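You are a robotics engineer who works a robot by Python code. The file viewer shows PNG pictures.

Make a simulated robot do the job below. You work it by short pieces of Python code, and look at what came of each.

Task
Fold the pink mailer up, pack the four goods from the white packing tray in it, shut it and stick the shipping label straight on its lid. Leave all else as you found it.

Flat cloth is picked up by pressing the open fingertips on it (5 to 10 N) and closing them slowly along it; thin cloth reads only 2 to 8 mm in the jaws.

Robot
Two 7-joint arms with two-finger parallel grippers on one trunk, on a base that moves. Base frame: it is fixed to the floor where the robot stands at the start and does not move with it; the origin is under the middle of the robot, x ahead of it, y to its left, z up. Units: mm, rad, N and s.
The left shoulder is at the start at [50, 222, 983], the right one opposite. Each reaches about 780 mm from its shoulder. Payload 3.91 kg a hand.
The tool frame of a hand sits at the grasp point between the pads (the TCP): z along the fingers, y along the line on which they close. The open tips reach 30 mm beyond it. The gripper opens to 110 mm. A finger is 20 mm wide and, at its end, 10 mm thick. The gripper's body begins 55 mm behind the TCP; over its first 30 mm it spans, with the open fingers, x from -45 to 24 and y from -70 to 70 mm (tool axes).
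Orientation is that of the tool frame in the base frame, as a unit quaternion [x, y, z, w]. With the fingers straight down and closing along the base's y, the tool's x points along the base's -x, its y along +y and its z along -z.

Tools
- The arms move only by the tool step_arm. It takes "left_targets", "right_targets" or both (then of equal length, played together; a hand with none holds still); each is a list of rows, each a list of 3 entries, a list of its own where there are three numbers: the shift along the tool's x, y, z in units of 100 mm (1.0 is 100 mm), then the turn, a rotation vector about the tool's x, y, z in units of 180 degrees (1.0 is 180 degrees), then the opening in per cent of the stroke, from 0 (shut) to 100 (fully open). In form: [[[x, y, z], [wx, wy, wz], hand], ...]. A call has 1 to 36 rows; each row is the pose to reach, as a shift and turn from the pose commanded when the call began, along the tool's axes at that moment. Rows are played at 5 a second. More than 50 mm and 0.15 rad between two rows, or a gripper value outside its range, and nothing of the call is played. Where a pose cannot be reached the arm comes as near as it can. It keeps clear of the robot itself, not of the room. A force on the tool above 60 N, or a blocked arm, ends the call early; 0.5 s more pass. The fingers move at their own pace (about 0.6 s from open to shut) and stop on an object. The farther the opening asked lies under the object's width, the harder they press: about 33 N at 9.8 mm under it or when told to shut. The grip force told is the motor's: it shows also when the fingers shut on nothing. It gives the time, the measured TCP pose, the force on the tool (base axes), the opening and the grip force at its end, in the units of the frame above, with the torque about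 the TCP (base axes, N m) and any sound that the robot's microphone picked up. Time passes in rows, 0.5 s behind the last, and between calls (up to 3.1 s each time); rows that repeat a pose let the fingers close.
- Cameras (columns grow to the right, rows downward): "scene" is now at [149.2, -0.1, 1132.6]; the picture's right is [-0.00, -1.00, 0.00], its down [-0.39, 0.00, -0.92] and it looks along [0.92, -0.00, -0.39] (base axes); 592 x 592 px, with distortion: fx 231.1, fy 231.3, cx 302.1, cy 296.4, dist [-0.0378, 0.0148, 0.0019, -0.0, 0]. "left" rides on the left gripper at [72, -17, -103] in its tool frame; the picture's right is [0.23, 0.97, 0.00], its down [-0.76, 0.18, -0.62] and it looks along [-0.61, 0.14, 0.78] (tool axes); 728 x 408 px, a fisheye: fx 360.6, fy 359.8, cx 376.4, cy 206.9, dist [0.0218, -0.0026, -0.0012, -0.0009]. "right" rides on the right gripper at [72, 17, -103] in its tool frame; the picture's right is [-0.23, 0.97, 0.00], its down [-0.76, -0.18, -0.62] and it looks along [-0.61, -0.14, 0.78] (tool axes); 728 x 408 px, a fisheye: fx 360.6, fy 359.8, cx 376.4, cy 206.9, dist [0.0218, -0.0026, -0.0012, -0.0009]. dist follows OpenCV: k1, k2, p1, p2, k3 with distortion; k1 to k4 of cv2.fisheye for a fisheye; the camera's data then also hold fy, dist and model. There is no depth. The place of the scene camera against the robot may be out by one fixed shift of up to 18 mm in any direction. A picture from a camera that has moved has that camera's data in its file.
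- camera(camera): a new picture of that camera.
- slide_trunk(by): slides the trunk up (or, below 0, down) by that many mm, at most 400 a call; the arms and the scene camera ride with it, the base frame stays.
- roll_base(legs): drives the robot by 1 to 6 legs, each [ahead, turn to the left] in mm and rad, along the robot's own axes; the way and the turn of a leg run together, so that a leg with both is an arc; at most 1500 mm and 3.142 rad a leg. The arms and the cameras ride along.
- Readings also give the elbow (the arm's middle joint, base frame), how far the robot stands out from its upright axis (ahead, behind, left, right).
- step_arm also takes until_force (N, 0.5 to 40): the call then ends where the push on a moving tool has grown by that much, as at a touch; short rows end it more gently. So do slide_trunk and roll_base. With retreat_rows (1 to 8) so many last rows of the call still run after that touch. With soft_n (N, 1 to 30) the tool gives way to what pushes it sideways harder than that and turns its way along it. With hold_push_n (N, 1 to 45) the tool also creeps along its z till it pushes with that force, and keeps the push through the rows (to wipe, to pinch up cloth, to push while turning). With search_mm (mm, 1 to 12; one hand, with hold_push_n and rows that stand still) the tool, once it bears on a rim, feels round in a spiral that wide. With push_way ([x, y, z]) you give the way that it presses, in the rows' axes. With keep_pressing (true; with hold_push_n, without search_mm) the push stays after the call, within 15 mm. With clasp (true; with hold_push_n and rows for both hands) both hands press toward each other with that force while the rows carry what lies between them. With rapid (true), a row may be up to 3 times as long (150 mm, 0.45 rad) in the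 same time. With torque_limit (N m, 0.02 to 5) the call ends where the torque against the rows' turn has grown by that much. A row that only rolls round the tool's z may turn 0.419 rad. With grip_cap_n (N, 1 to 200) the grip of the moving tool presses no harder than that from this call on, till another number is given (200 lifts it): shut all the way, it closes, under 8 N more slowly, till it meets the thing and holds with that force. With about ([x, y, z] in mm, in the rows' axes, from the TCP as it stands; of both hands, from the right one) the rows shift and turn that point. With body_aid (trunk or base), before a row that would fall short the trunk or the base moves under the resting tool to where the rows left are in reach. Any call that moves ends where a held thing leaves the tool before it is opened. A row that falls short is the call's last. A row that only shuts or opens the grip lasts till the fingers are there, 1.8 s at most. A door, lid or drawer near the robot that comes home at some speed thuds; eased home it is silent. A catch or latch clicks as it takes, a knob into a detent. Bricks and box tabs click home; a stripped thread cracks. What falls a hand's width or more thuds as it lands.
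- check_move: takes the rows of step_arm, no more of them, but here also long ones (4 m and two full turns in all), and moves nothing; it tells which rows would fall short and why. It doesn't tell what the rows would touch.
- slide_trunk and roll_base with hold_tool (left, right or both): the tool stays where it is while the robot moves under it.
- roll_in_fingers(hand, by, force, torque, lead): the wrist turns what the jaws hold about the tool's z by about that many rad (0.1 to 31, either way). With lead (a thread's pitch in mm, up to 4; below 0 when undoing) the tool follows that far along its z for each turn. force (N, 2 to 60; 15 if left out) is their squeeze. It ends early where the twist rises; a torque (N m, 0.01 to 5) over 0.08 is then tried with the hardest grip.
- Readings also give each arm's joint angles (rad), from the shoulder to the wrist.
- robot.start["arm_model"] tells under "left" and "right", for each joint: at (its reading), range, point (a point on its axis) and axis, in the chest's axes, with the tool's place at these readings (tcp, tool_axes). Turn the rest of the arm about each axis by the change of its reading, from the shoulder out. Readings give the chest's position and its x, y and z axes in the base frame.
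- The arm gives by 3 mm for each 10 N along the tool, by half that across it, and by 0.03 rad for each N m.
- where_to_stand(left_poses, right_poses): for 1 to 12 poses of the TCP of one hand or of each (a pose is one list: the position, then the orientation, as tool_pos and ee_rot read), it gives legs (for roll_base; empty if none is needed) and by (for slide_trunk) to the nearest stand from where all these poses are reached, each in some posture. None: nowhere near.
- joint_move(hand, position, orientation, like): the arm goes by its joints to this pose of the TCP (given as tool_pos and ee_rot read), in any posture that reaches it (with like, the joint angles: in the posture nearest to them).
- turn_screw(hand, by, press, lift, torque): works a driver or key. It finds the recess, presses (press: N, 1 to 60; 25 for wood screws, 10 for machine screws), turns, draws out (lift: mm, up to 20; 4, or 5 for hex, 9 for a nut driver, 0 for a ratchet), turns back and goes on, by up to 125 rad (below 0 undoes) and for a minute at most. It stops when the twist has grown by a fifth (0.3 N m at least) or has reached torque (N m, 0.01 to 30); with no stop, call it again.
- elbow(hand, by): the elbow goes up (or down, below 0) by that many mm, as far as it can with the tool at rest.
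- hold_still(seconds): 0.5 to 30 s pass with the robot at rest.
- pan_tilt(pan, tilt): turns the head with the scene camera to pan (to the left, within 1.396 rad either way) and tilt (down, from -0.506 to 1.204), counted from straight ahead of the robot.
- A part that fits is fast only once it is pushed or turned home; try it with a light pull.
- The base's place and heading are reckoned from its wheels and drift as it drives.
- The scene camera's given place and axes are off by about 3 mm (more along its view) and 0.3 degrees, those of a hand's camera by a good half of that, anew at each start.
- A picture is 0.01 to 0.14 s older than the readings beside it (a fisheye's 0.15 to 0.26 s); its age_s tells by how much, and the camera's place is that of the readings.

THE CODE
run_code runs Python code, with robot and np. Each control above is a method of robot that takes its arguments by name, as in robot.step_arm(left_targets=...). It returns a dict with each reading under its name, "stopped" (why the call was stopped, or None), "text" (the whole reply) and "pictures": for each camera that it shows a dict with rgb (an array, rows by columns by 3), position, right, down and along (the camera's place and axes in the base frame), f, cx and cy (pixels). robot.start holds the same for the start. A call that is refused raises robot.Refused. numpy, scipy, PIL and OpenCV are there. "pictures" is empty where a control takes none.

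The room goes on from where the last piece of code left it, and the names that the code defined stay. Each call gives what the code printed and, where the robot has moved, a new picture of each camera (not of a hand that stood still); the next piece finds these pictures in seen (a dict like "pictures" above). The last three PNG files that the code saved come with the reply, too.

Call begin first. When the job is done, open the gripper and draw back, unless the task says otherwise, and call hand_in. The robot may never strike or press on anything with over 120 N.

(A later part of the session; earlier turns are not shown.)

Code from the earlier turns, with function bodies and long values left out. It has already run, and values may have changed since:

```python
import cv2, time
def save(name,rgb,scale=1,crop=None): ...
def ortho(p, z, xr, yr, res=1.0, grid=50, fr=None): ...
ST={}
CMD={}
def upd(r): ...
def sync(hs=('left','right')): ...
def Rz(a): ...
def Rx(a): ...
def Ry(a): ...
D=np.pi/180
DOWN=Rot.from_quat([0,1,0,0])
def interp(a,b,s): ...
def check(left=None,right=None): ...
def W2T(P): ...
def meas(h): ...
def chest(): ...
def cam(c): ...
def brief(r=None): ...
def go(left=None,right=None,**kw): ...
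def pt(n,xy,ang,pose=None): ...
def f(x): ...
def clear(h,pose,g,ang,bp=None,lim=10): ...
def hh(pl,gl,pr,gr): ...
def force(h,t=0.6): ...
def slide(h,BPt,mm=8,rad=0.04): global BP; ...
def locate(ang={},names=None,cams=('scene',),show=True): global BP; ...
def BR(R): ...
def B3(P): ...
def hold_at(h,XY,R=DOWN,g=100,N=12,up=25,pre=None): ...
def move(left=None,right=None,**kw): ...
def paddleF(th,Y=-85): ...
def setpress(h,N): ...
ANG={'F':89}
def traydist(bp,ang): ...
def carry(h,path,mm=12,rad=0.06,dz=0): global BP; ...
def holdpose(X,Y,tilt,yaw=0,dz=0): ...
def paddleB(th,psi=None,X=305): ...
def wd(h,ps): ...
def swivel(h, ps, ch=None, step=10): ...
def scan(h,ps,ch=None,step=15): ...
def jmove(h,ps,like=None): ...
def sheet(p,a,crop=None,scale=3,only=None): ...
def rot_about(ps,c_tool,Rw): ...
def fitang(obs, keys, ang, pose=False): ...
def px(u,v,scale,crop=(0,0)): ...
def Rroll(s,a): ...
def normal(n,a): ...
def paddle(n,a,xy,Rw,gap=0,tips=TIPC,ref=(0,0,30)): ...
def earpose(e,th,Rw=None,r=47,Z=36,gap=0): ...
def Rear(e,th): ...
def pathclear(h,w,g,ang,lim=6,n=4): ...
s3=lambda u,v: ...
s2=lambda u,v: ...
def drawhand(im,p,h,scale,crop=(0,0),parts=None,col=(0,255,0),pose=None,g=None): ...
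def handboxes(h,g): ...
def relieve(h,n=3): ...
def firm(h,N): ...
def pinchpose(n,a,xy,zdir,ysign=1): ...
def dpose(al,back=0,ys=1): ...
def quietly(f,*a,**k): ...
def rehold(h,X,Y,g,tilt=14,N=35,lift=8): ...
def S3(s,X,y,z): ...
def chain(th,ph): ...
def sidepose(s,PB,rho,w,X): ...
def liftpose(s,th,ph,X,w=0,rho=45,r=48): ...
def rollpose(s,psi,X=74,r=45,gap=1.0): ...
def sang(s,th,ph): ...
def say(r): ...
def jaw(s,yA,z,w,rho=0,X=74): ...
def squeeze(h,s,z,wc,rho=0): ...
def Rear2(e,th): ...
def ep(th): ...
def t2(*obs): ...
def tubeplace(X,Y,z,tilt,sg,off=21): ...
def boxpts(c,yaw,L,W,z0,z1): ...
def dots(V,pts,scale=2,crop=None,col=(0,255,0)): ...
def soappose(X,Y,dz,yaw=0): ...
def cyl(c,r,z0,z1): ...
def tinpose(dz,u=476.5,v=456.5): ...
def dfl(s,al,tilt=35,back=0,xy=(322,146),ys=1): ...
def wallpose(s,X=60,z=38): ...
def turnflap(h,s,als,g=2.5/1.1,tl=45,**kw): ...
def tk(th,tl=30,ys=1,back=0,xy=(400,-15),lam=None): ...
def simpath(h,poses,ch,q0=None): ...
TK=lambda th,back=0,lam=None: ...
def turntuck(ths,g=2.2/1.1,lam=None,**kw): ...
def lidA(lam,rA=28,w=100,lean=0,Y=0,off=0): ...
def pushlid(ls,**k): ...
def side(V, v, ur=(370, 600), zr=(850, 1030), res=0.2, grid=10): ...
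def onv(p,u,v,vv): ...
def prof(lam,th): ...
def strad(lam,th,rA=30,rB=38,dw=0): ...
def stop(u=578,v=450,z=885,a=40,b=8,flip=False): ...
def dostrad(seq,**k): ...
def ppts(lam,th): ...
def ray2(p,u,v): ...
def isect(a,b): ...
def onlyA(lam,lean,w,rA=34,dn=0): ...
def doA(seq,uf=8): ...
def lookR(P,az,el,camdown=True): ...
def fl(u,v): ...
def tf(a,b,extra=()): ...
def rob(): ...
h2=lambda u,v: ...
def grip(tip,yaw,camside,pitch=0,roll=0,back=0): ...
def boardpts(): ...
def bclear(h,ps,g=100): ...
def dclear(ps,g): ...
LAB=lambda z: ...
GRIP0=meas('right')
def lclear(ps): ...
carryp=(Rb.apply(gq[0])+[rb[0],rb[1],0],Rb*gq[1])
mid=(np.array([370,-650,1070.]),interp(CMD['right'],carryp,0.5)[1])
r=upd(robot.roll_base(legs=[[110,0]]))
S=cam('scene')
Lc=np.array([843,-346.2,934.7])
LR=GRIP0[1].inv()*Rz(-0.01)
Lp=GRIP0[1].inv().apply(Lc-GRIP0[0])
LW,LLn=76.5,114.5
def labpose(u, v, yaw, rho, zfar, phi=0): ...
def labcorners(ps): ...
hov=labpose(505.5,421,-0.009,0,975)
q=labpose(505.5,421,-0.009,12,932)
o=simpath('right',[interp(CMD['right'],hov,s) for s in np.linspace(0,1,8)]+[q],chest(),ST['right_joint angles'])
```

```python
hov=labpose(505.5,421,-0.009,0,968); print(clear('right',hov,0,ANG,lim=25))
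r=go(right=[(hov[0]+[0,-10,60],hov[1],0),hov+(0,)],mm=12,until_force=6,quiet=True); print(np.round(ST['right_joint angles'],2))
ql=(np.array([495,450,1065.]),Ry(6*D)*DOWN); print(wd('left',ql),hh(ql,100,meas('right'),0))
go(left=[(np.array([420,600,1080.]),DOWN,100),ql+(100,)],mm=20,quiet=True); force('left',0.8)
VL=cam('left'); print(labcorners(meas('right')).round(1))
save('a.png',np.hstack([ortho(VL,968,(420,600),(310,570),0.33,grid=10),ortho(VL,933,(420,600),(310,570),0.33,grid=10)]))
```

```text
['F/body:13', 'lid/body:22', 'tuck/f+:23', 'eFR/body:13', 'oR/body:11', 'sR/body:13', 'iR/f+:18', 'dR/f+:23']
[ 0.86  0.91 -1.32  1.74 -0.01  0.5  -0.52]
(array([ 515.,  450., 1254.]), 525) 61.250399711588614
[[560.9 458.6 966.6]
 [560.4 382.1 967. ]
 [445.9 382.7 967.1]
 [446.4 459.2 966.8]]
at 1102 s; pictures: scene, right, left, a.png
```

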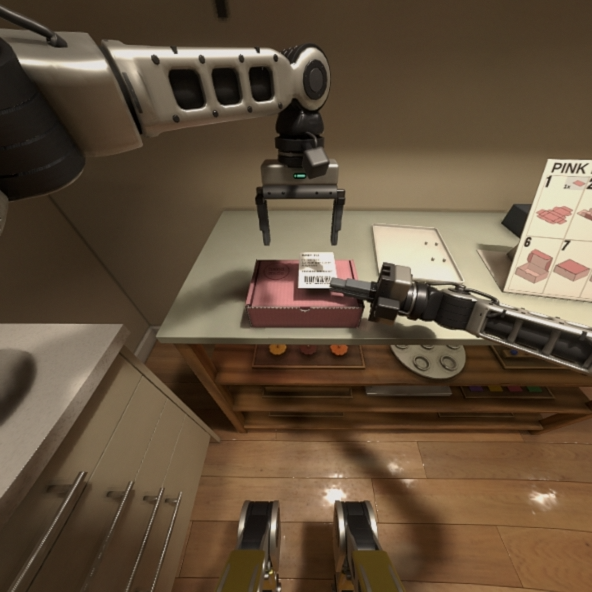

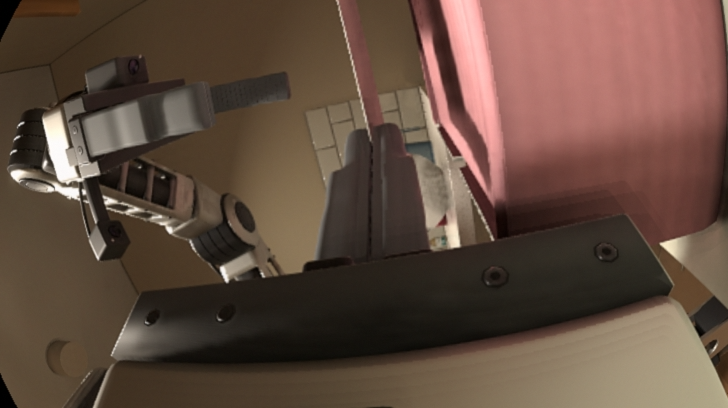

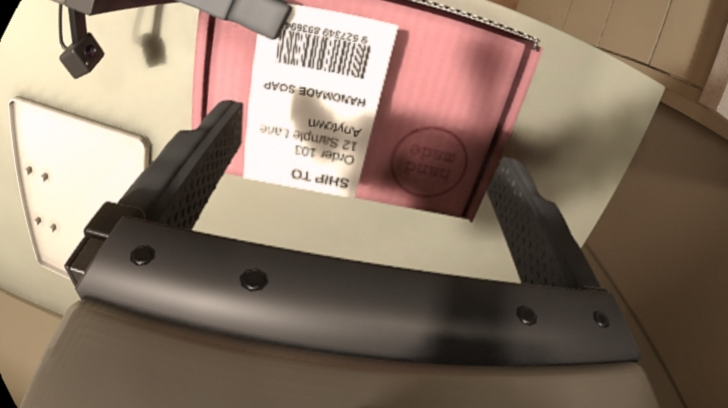

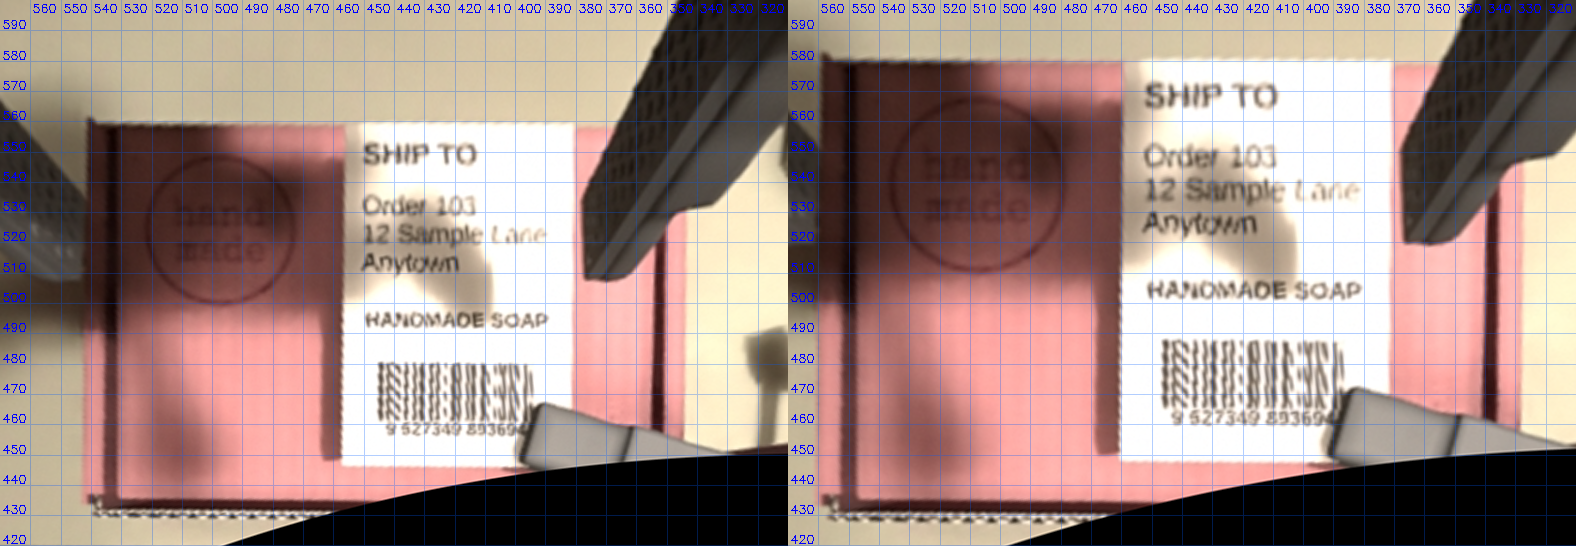

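```python
UC,VCL,YW=509,424,-0.011
q1=labpose(UC,VCL,YW,14,950); q2=labpose(UC,VCL,YW,14,936)
print(clear('right',q2,0,ANG,lim=14))
r=go(right=[q1+(0,)],mm=4,rad=0.04,until_force=4,quiet=True); assert not r['stopped']
r=go(right=[q2+(0,)],mm=2,until_force=3,quiet=True); print(force('right',0.8),W2T(ST['right_wrist_torque']),labcorners(meas('right')).round(1))
def pin(u,v,z,tilt=15):
    R=Rz(YW)*Ry(-tilt*D)*DOWN; return np.array([u,v,z])-R.apply([8,0,30]),R
qp=pin(559,VCL,975); print(wd('left',qp),hh(pin(559,VCL,935),36,meas('right'),0))
go(left=[qp+(36,)],mm=10,quiet=True); force('left',0.8)
VL=cam('left'); VR=cam('right'); S=cam('scene')
save('a.png',ortho(VL,935,(470,600),(340,530),0.2,grid=10)); save('b.png',np.rot90(cv2.resize(VR['rgb'][:270,250:560],None,fx=3,fy=3,interpolation=cv2.INTER_CUBIC),-1))
```

```text
['F/body:11', 'eFR/body:11', 'oR/body:9', 'sR/body:10', 'iR/f+:13']
[-0.117  0.079 -0.4  ] [-0.02  -0.004 -0.01 ] [[565.9 461.9 936. ]
 [565.1 385.4 936.5]
 [453.9 386.8 963.8]
 [454.7 463.2 963.2]]
(array([ 510.,  425., 1190.]), 525) 51.44911213732689
at 1110 s; pictures: scene, right, left, a.png, b.png
```

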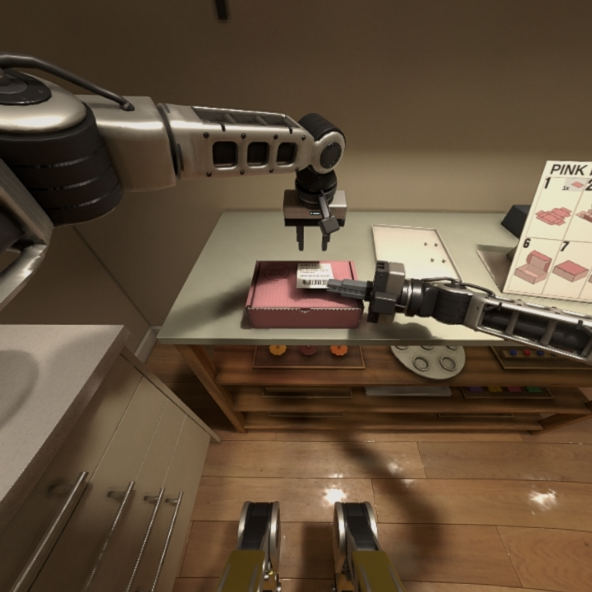

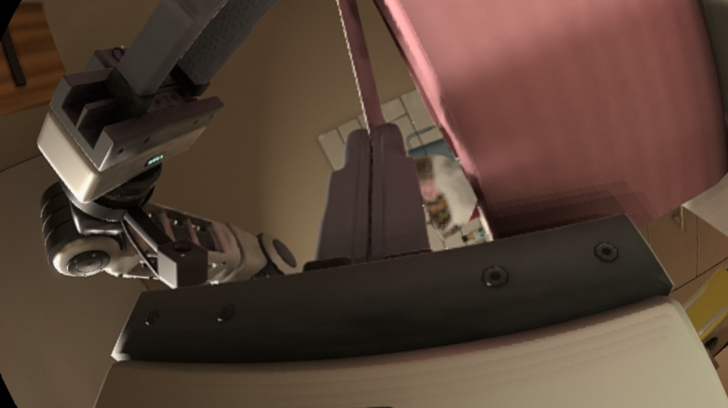

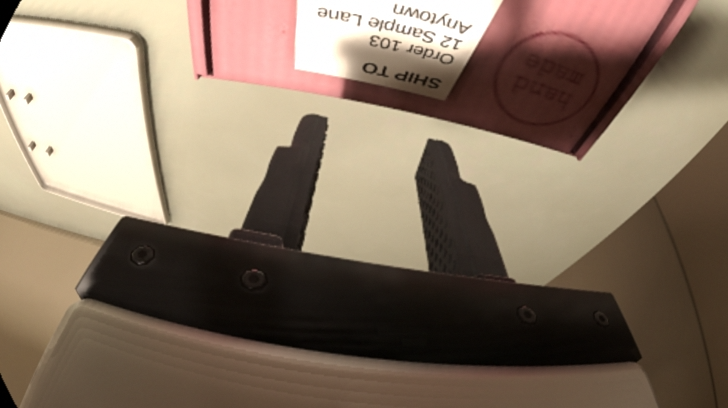

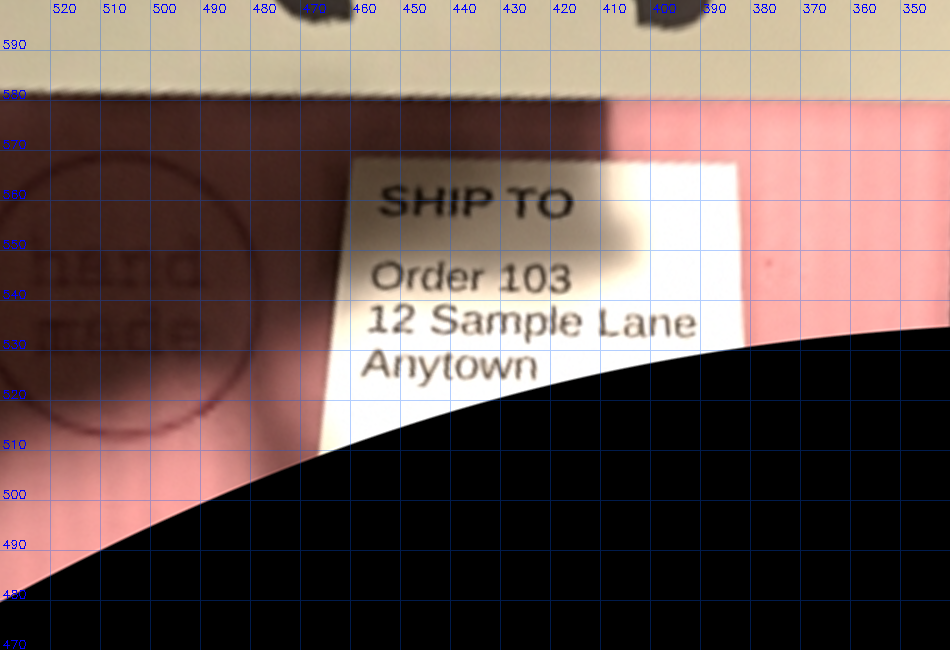

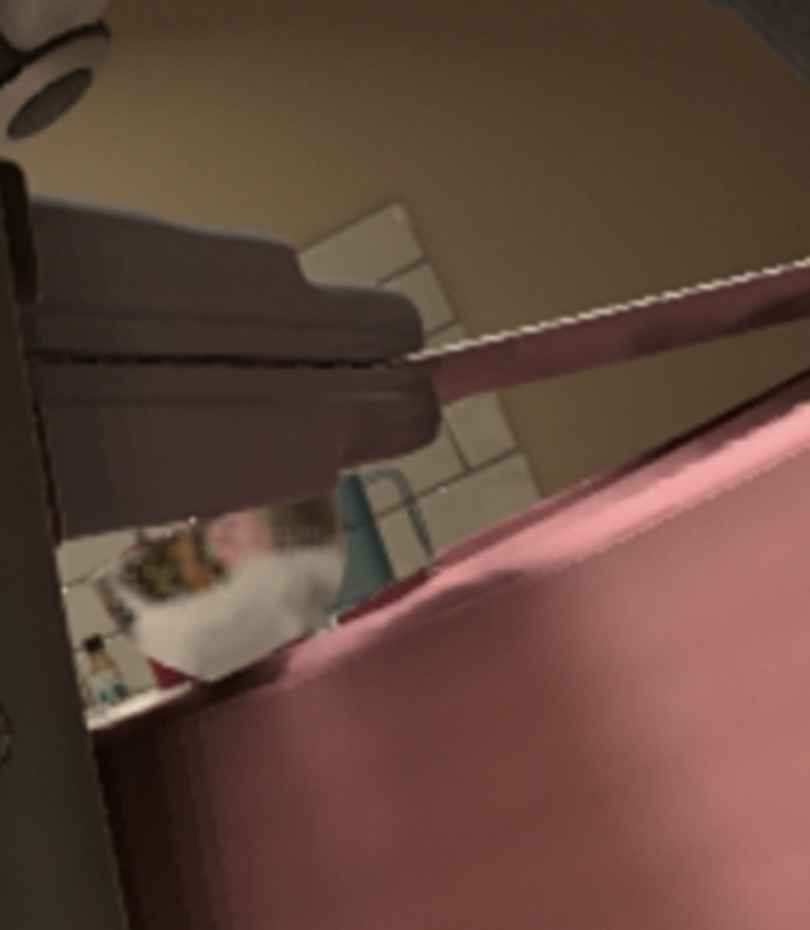

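```python
q3=labpose(UC,VCL,YW,11.5,935.5); q4=labpose(UC,VCL,YW,11.5,933)
r=go(right=[q3+(0,)],mm=1.5,rad=0.02,until_force=3,quiet=True); print(say(r)[1:])
r=go(right=[q4+(0,)],mm=0.7,until_force=3,quiet=True); print(say(r)[1:],force('right',1.0),W2T(ST['right_wrist_torque']),labcorners(meas('right')).round(1))
go(left=[pin(561,421.5,945)+(36,)],mm=8,quiet=True); force('left',0.8)
VL=cam('left'); print(meas('left')[0]-CMD['left'][0])
save('a.png',ortho(VL,934,(490,600),(340,530),0.2,grid=10))
```

```text
[]
[] [0.079 0.117 0.2  ] [ 0.014 -0.018  0.   ] [[565.7 460.7 933.8]
 [564.7 384.2 934.1]
 [452.5 385.8 956.5]
 [453.5 462.3 956.3]]
[1.242 1.151 0.552]
at 1115 s; pictures: scene, right, left, a.png
```

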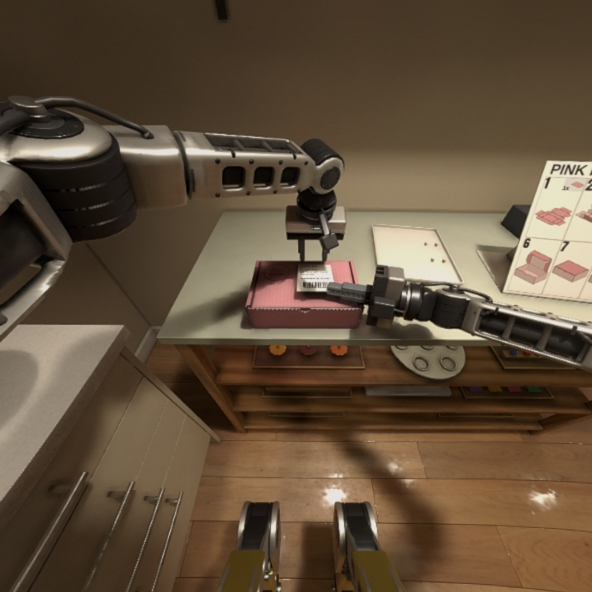

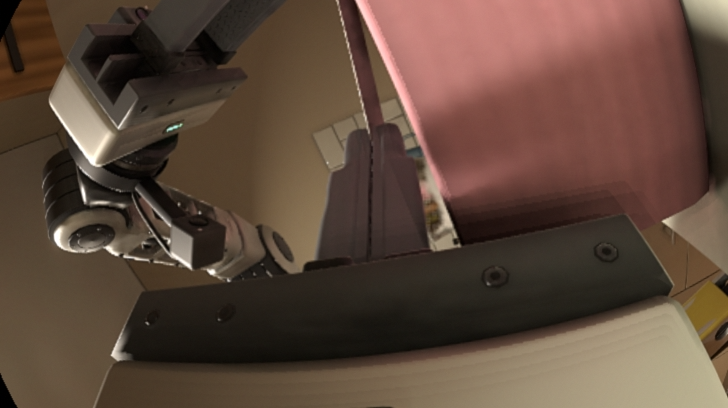

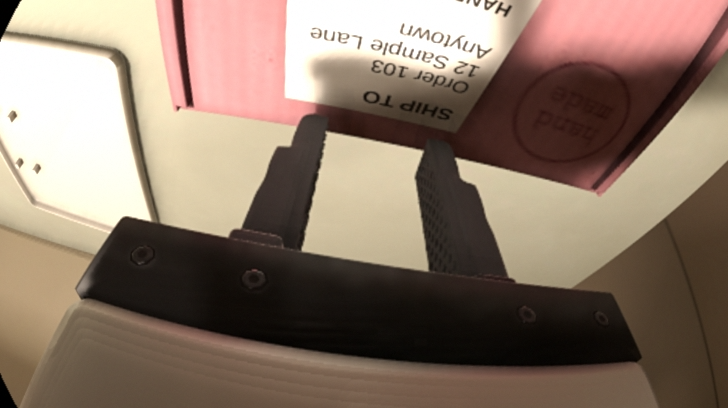

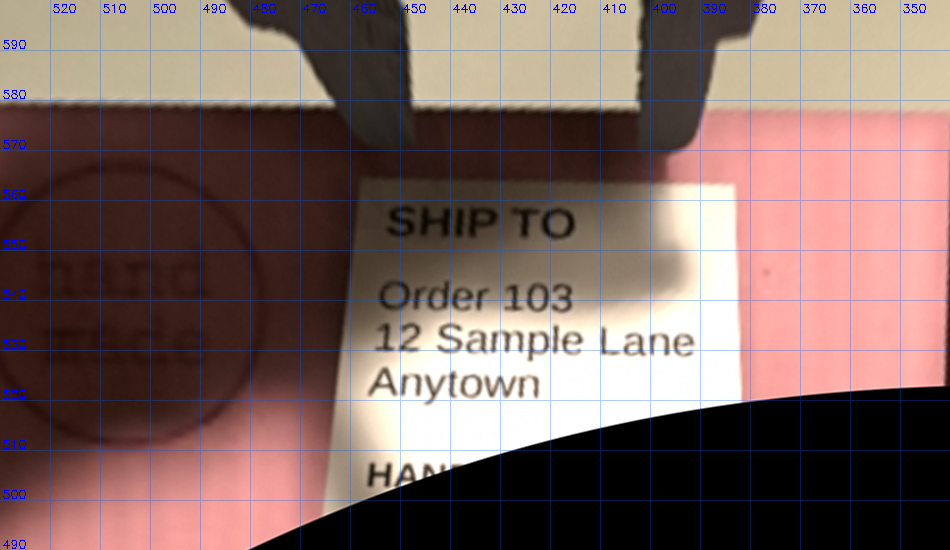

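```python
go(left=[pin(557.5,420.5,941)+(36,)],mm=2,quiet=True)
r=go(left=[pin(557.5,420.5,928)+(36,)],mm=0.8,until_force=3.5,quiet=True); print(say(r)[1:])
pm=meas('left'); print((pm[0]+pm[1].apply([8,0,30])).round(1),force('left',1.0),W2T(ST['left_wrist_torque']),'R',W2T(ST['right_contact_force']),W2T(ST['right_wrist_torque']),say(ST)[1:])
VL=cam('left'); save('a.png',ortho(VL,933,(490,600),(340,530),0.2,grid=10))
```

```text
t=1118.4 stopped=stopped in row 11 (left hand): the force on the tool changed by as much as was asked; the commanded pose now lies on the row's line, as far along as the tool got
  l p=[559.4, 422.3, 966.7] F=[-0.6, 0.1, 0.5] T=[0.01, 0.01, -0.03] w=39.7 gf=0.1 q=[1.69, 0.03, -1.86, 1.06, 1.59, -1.24, 1.04]
  r p=[454.0, 369.6, 956.0] F=[-0.4, 0.2, -0.3] T=[0.01, 0.03, -0.02] w=0.0 gf=30.7 q=[0.93, 0.89, -1.41, 1.71, -0.0, 0.49, -0.33]
  >>stops so far: 1
["stopped in row 11 (left hand): the force on the tool changed by as much as was asked; the commanded pose now lies on the row's line, as far along as the tool got"]
[559.5 422.3 935.7] [-0.669 -0.23   0.8  ] [0.02  0.004 0.   ] R [ 0.196  0.038 -0.6  ] [0.004 0.031 0.01 ] []
at 1119 s; pictures: scene, left, a.png
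```

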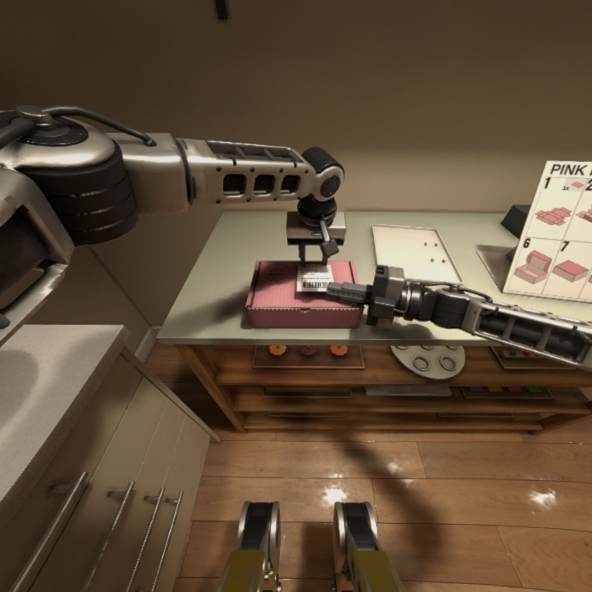

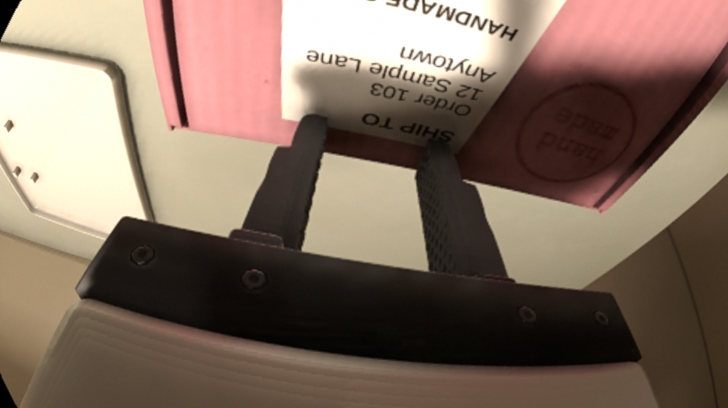

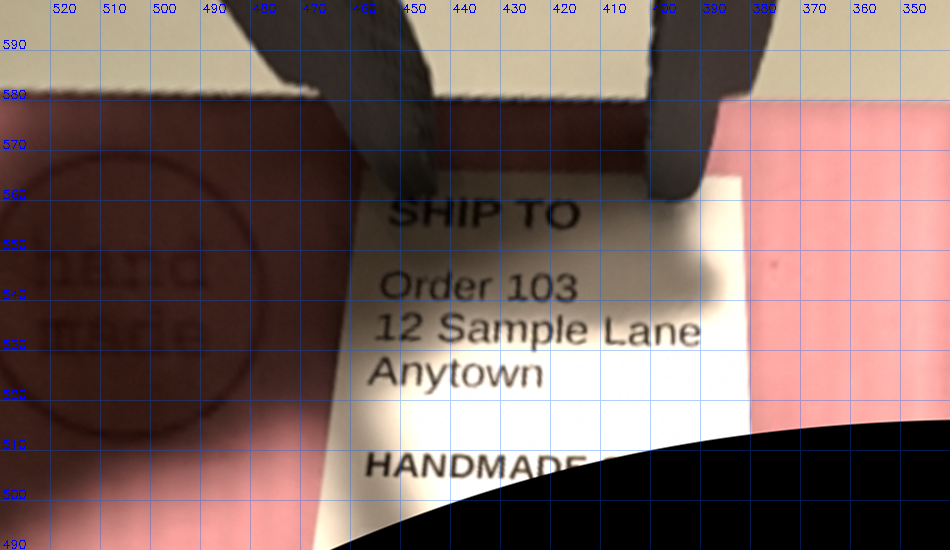

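```python
for i in range(5):
    F=force('left',0.6)
    if F[2]>4: break
    move(left=[(CMD['left'][0]+[0,0,-0.8],CMD['left'][1])],quiet=True)
pm=meas('left'); print((pm[0]+pm[1].apply([8,0,30])).round(1),F,W2T(ST['left_wrist_torque']),'R',W2T(ST['right_contact_force']),W2T(ST['right_wrist_torque']),say(ST)[1:])
p0,R0=CMD['right']; up=R0.apply([0,1,0]); up=up if up[2]>0 else -up
r=go(right=[(p0+up*g*0.55,R0,g) for g in (3,5,8,8,8)],quiet=True); print(say(r)[1:],force('right',0.6),ST['right_grip_width'],'L',W2T(ST['left_contact_force']))
VR=cam('right'); VL=cam('left')
save('a.png',ortho(VL,933,(490,600),(340,530),0.2,grid=10)); save('b.png',np.rot90(cv2.resize(VR['rgb'][:270,250:560],None,fx=3,fy=3,interpolation=cv2.INTER_CUBIC),-1))
```

```text
[559.4 422.3 935.6] [-0.604  0.495  4.8  ] [0.002 0.041 0.02 ] R [-0.257 -0.253 -0.3  ] [ 0.004  0.031 -0.06 ] []
[] [0.79 0.66 0.1 ] 8.2 L [1.281 0.754 5.1  ]
at 1124 s; pictures: scene, right, a.png, b.png
```

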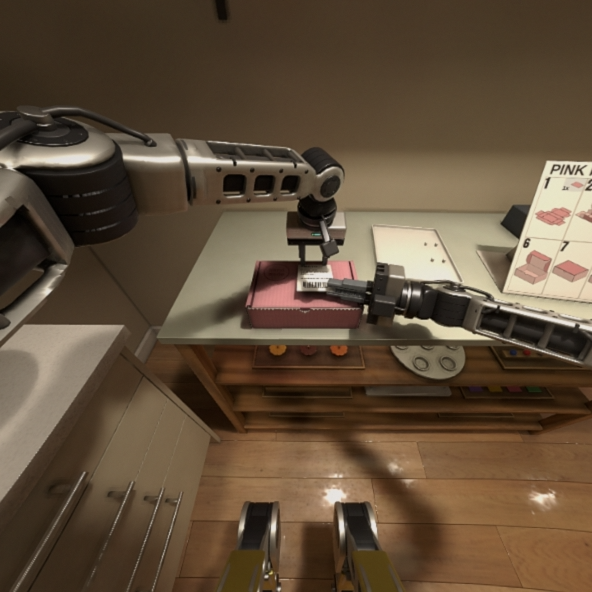

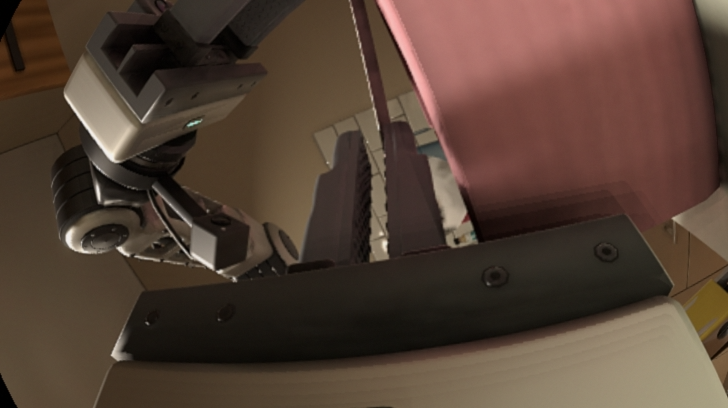

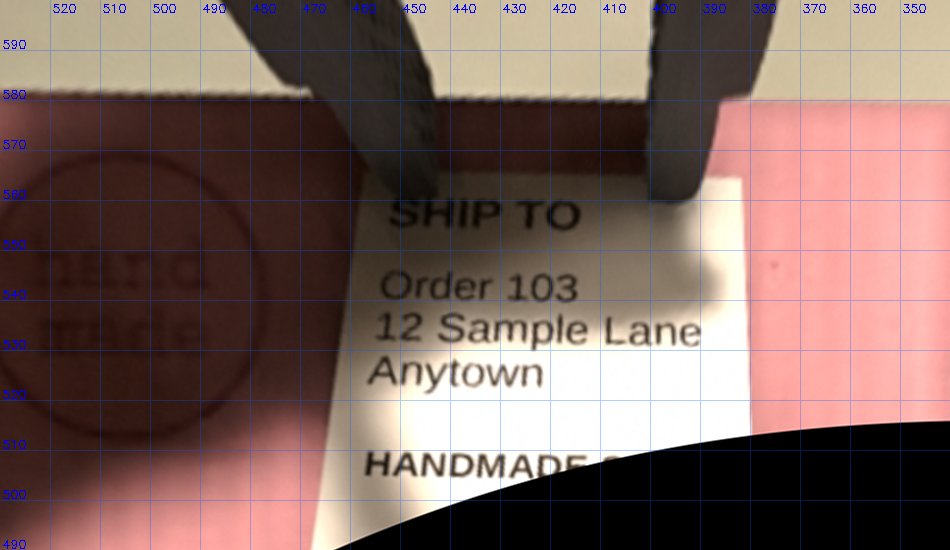

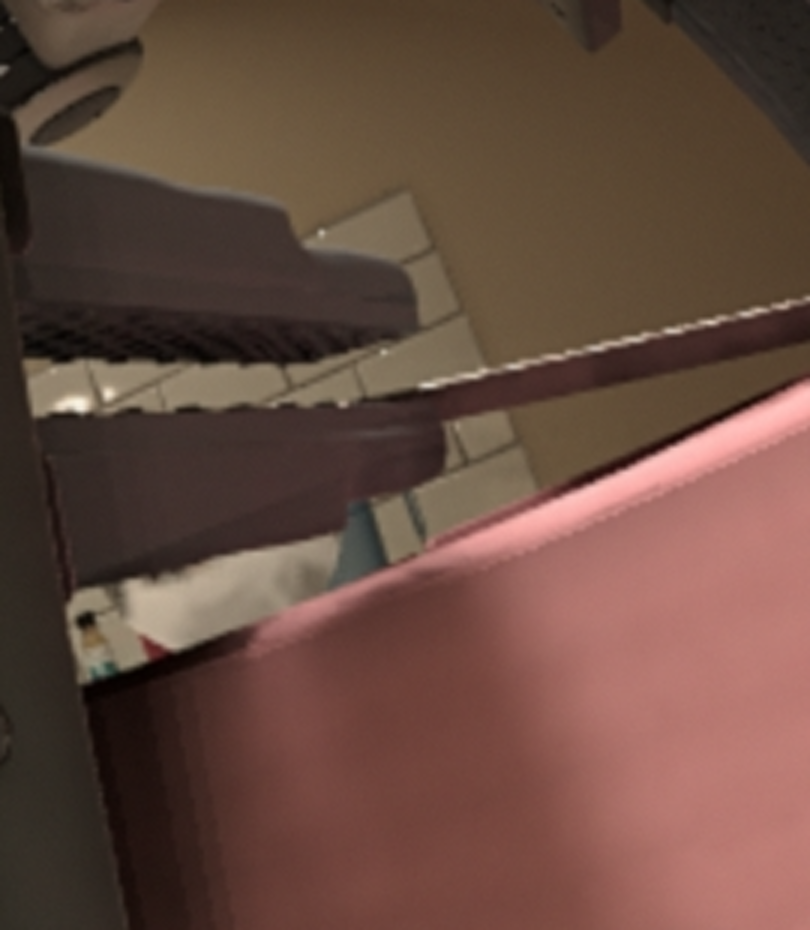

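```python
p1,R1=CMD['right']
r=go(right=[(p1+[-14,-2,0],R1,8)],mm=1.5,quiet=True,until_force=4); print(say(r)[1:],force('right',0.6),'L',W2T(ST['left_contact_force']))
VLa=cam('left')
r=go(right=[(p1+[-32,-5,1],R1,8)],mm=1.5,quiet=True,until_force=4); print(say(r)[1:],force('right',0.6),'L',W2T(ST['left_contact_force']))
VR=cam('right'); VL=cam('left'); S=cam('scene')
save('a.png',np.vstack([ortho(V_,933,(490,600),(340,530),0.2,grid=10) for V_ in (VLa,VL)])); save('b.png',S['rgb'],6,crop=(235,220,405,340))
```

```text
[] [0.706 0.033 0.2  ] L [ 0.253 -0.257  3.4  ]
[] [ 0.978 -0.322  0.1  ] L [-0.702  0.477  2.1  ]
at 1130 s; pictures: scene, right, a.png, b.png
```

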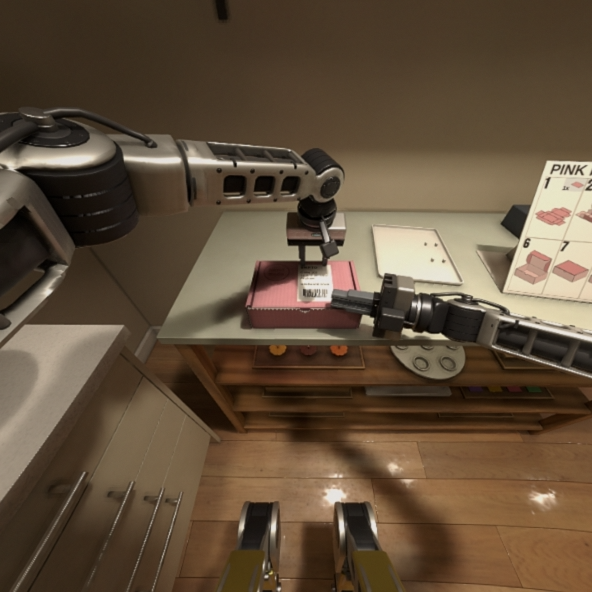

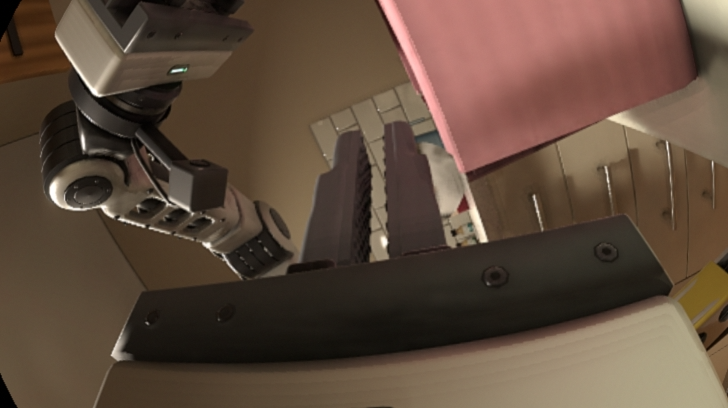

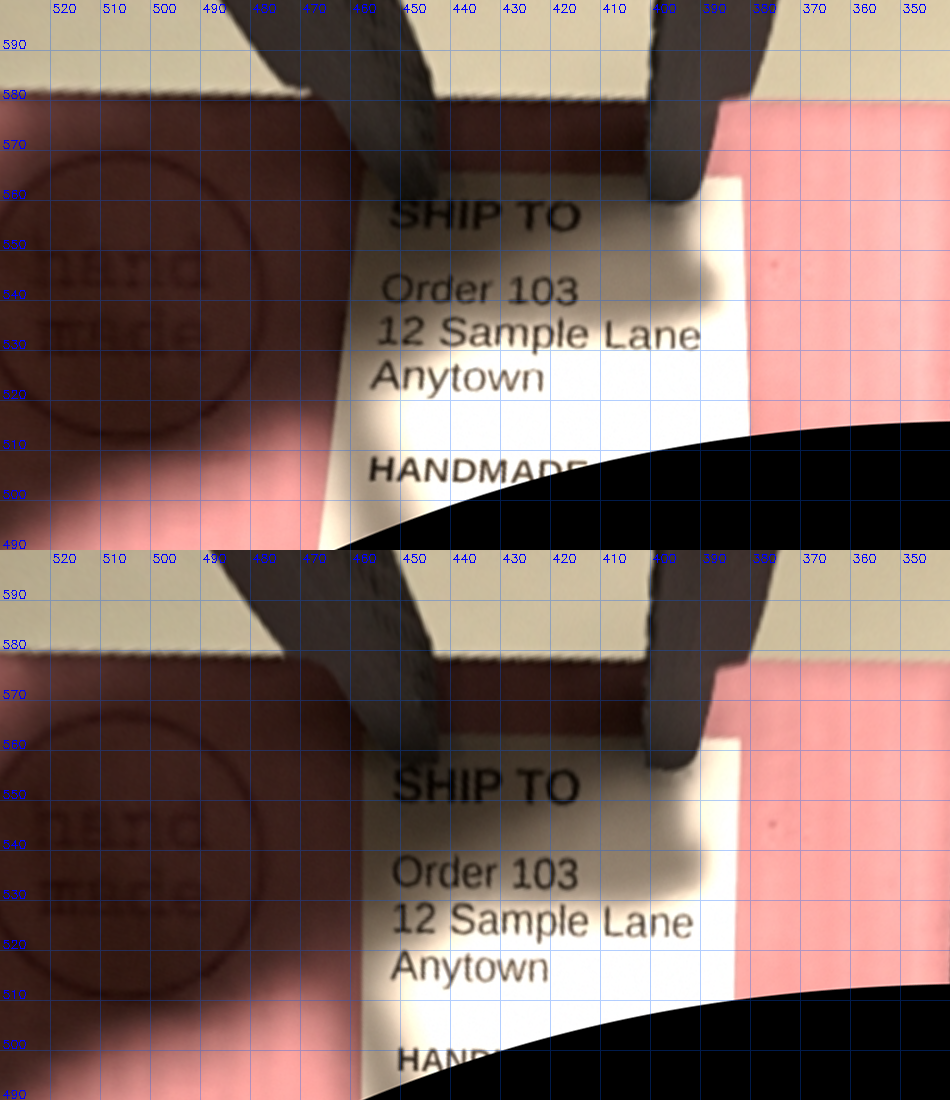

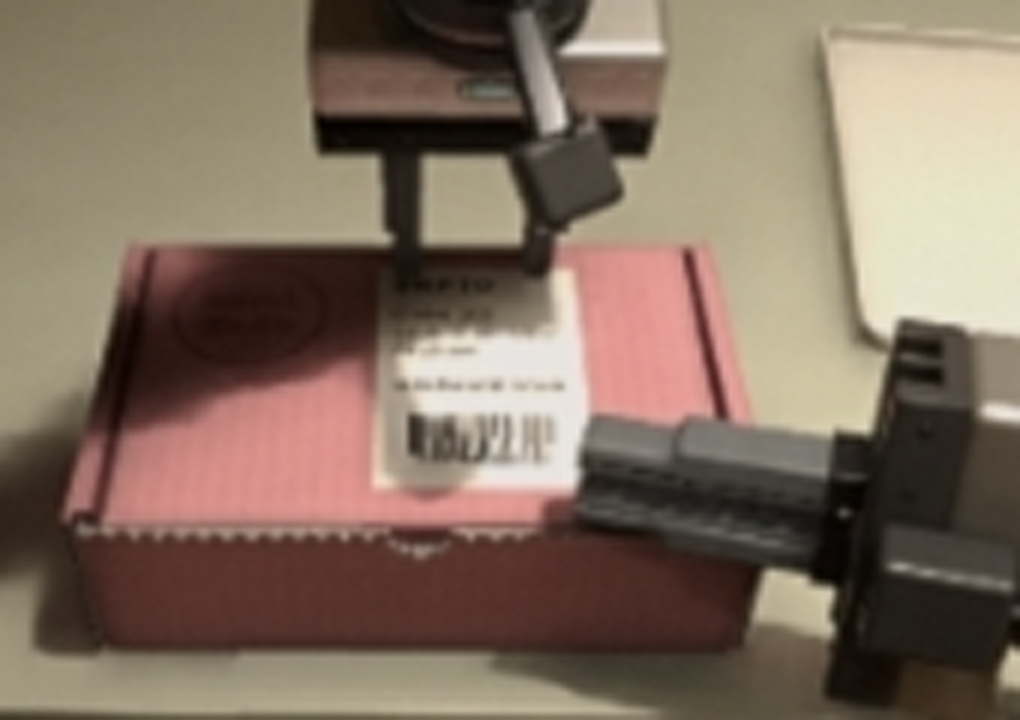

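```python
p1,R1=CMD['right']
go(right=[(p1+[-10,-40,25],R1,8),(p1+[-40,-130,90],R1,8)],mm=12,quiet=True)
go(left=[(meas('left')[0]+[0,0,15],CMD['left'][1],36)],mm=3,quiet=True); sync(['left'])
ql=(np.array([500,460,1060.]),Ry(8*D)*DOWN)
go(left=[ql+(100,)],mm=15,quiet=True); force('left',0.8)
VL=cam('left'); save('a.png',ortho(VL,932.5,(420,600),(310,570),0.2,grid=10))
def edges(V,z=932.5):
    res=0.2; im=ortho(V,z,(420,600),(310,570),res,grid=0).astype(float)
    return im
```

```text
! left off cmd by [-2.5 -1.1  1.9] mm 0.006 rad
at 1139 s; pictures: scene, right, left, a.png
```

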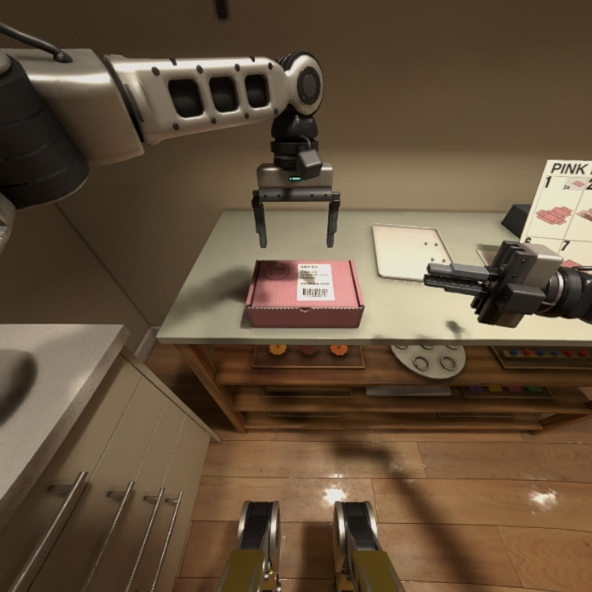

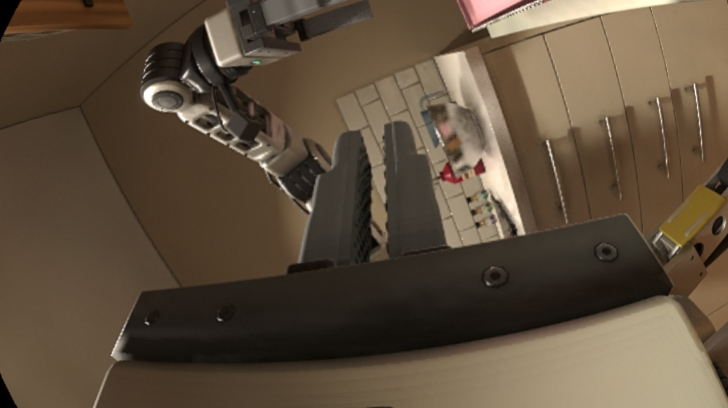

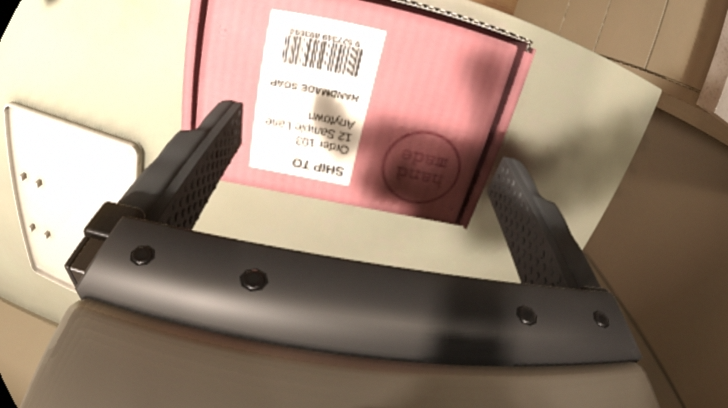

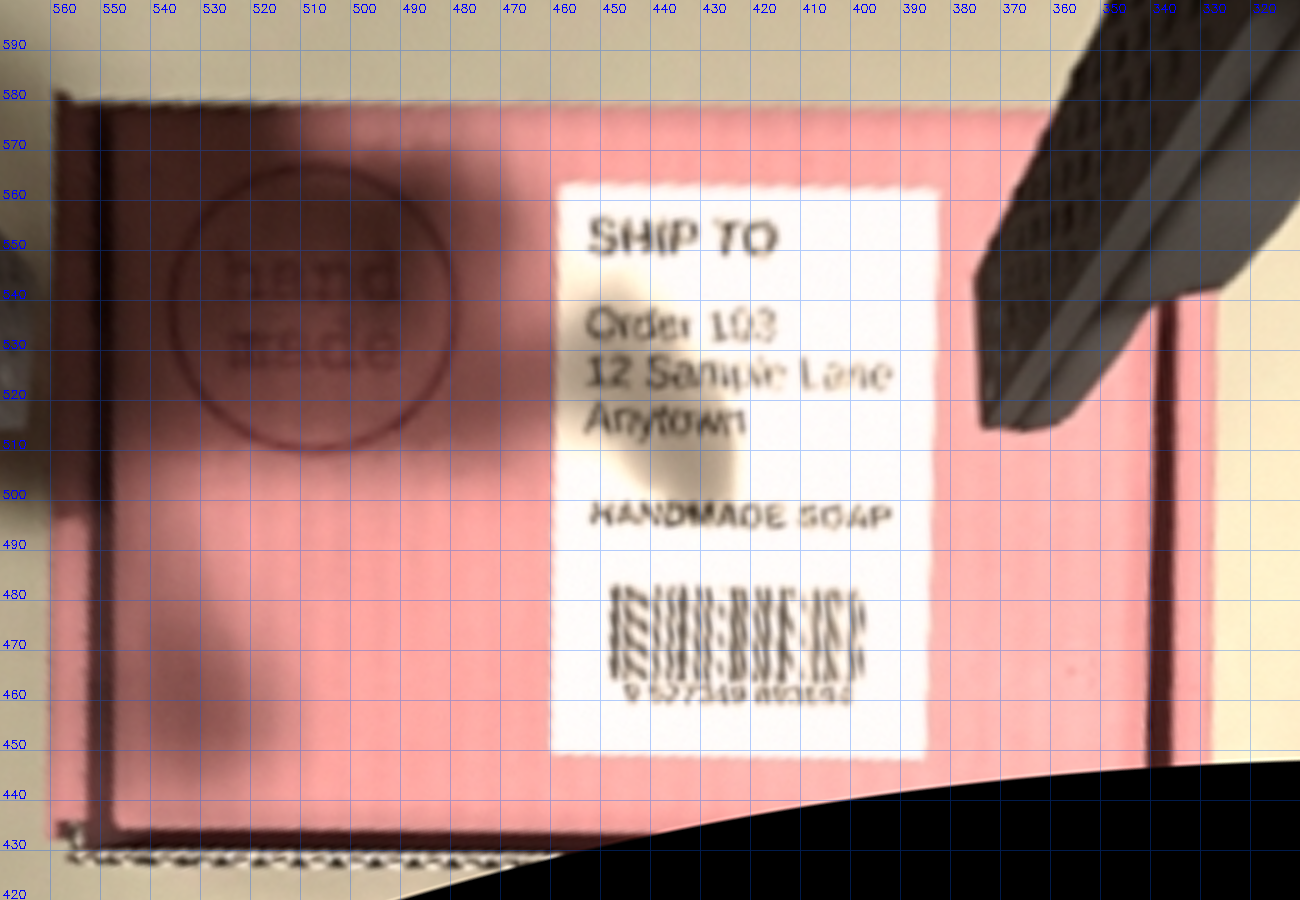

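```python
def dab(u,v,g,N=10,hold=1.5):
    R=Rz(-0.013)*Ry(-2*D)*DOWN; P=np.array([u,v,0.])-R.apply([0,0,30])
    go(left=[(P+[0,0,943],R,g)]*2,mm=15,quiet=True)
    r=quiet_(lambda: go(left=[(P+[0,0,924],R,g)],mm=1.2,until_force=4,quiet=True)); snd=[l for l in say(r) if 'heard' in l]
    for i in range(5):
        F=force('left',0.5); snd+=[l for l in say(ST) if 'heard' in l]
        if F[2]>N-1.5: break
        r=quiet_(lambda: move(left=[(CMD['left'][0]+[0,0,-min(2,(N-F[2])*0.3)],R)],quiet=True)); snd+=[l for l in say(r) if 'heard' in l]
    F=force('left',hold); snd+=[l for l in say(ST) if 'heard' in l]; pm=meas('left'); print((u,v,g),'tip z',(pm[0]+pm[1].apply([0,0,30])).round(1),'F',F.round(1),snd)
    quiet_(lambda: go(left=[(P+[0,0,943],R,g)],mm=4,quiet=True))
def quiet_(f):
    import io,contextlib
    with contextlib.redirect_stdout(io.StringIO()): return f()
go(left=[(np.array([506,421.5,1000.]),DOWN,5)],mm=15,quiet=True)
dab(506,421.5,5); dab(506,421.5,42)
VL=cam('left'); save('a.png',ortho(VL,932,(420,600),(310,570),0.25,grid=10))
```

```text
(506, 421.5, 5) tip z [505.  421.2 932. ] F [-0.8  0.3  9.1] []
(506, 421.5, 42) tip z [506.3 421.  932. ] F [-1.5  1.2  8.3] []
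at 1160 s; pictures: scene, left, a.png
```

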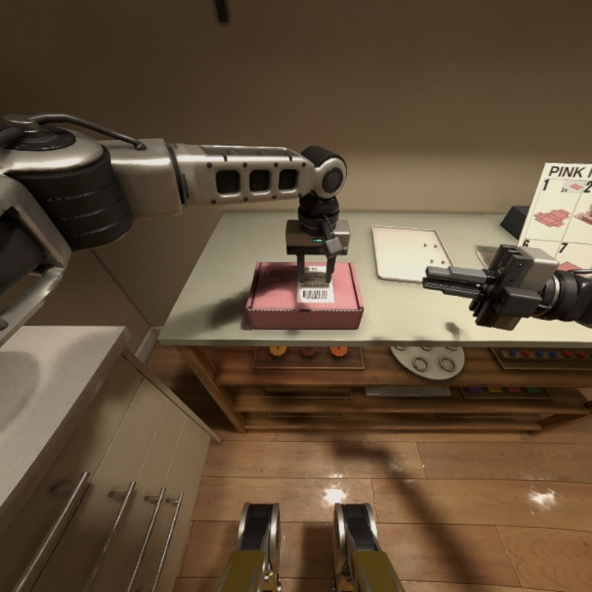

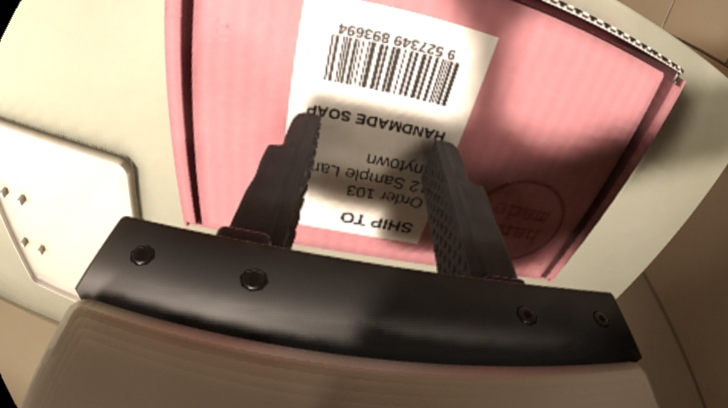

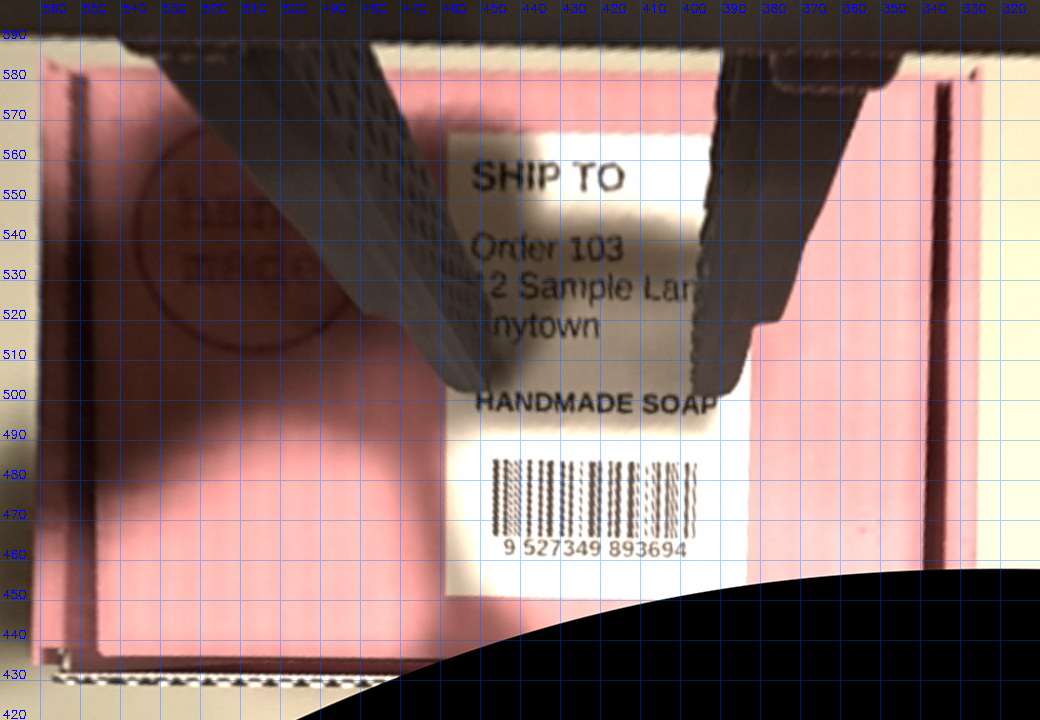

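```python
print(meas('left'))
for u in (528,550):
    for g in (42,5):
        dab(u,421.5,g,N=12)
```

```text
(array([505.484, 420.049, 972.2  ]), Rotation.from_matrix(array([[-0.999,  0.017,  0.036],
                            [ 0.017,  1.   , -0.001],
                            [-0.036, -0.   , -0.999]])))
(528, 421.5, 42) tip z [528.1 420.2 933.9] F [1.1 1.6 9.9] []
(528, 421.5, 5) tip z [527.8 422.5 932.4] F [-0.4  0.2 13.1] []
(550, 421.5, 42) tip z [550.3 421.4 934. ] F [ 0.3  1.6 12.3] []
(550, 421.5, 5) tip z [549.5 420.5 932.8] F [-1.2  0.7 10. ] []
at 1203 s; pictures: scene, left
```

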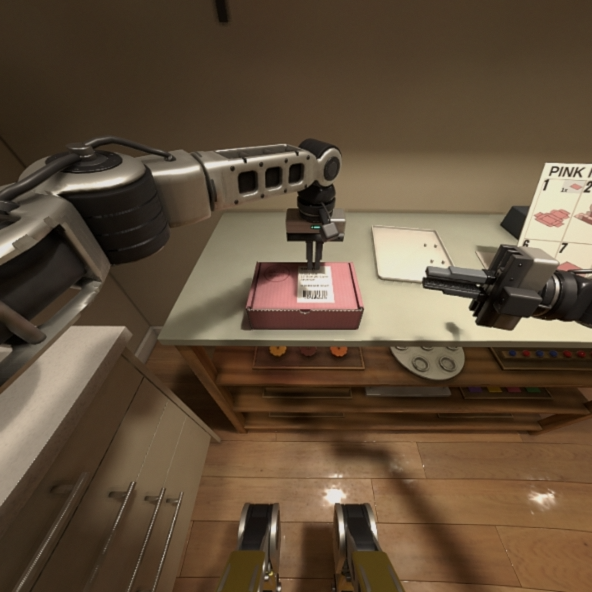

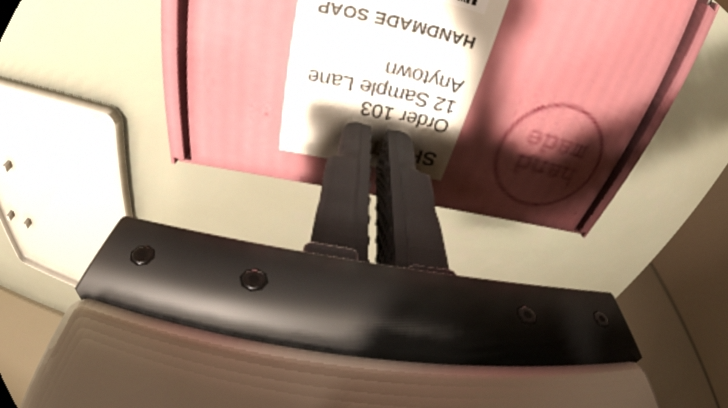

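```python
for u in (484,463):
    for g in (5,42):
        dab(u,421.5,g,N=12)
```

```text
(484, 421.5, 5) tip z [482.7 422.  930.5] F [-1.1  0.9 11.9] []
(484, 421.5, 42) tip z [485.4 422.5 931.2] F [-1.4  1.1 10.5] []
(463, 421.5, 5) tip z [462.8 420.6 929.4] F [ 0.2  0.1 10.9] []
(463, 421.5, 42) tip z [461.8 421.1 930.4] F [-3.   2.3 11. ] []
at 1246 s; pictures: scene, left
```

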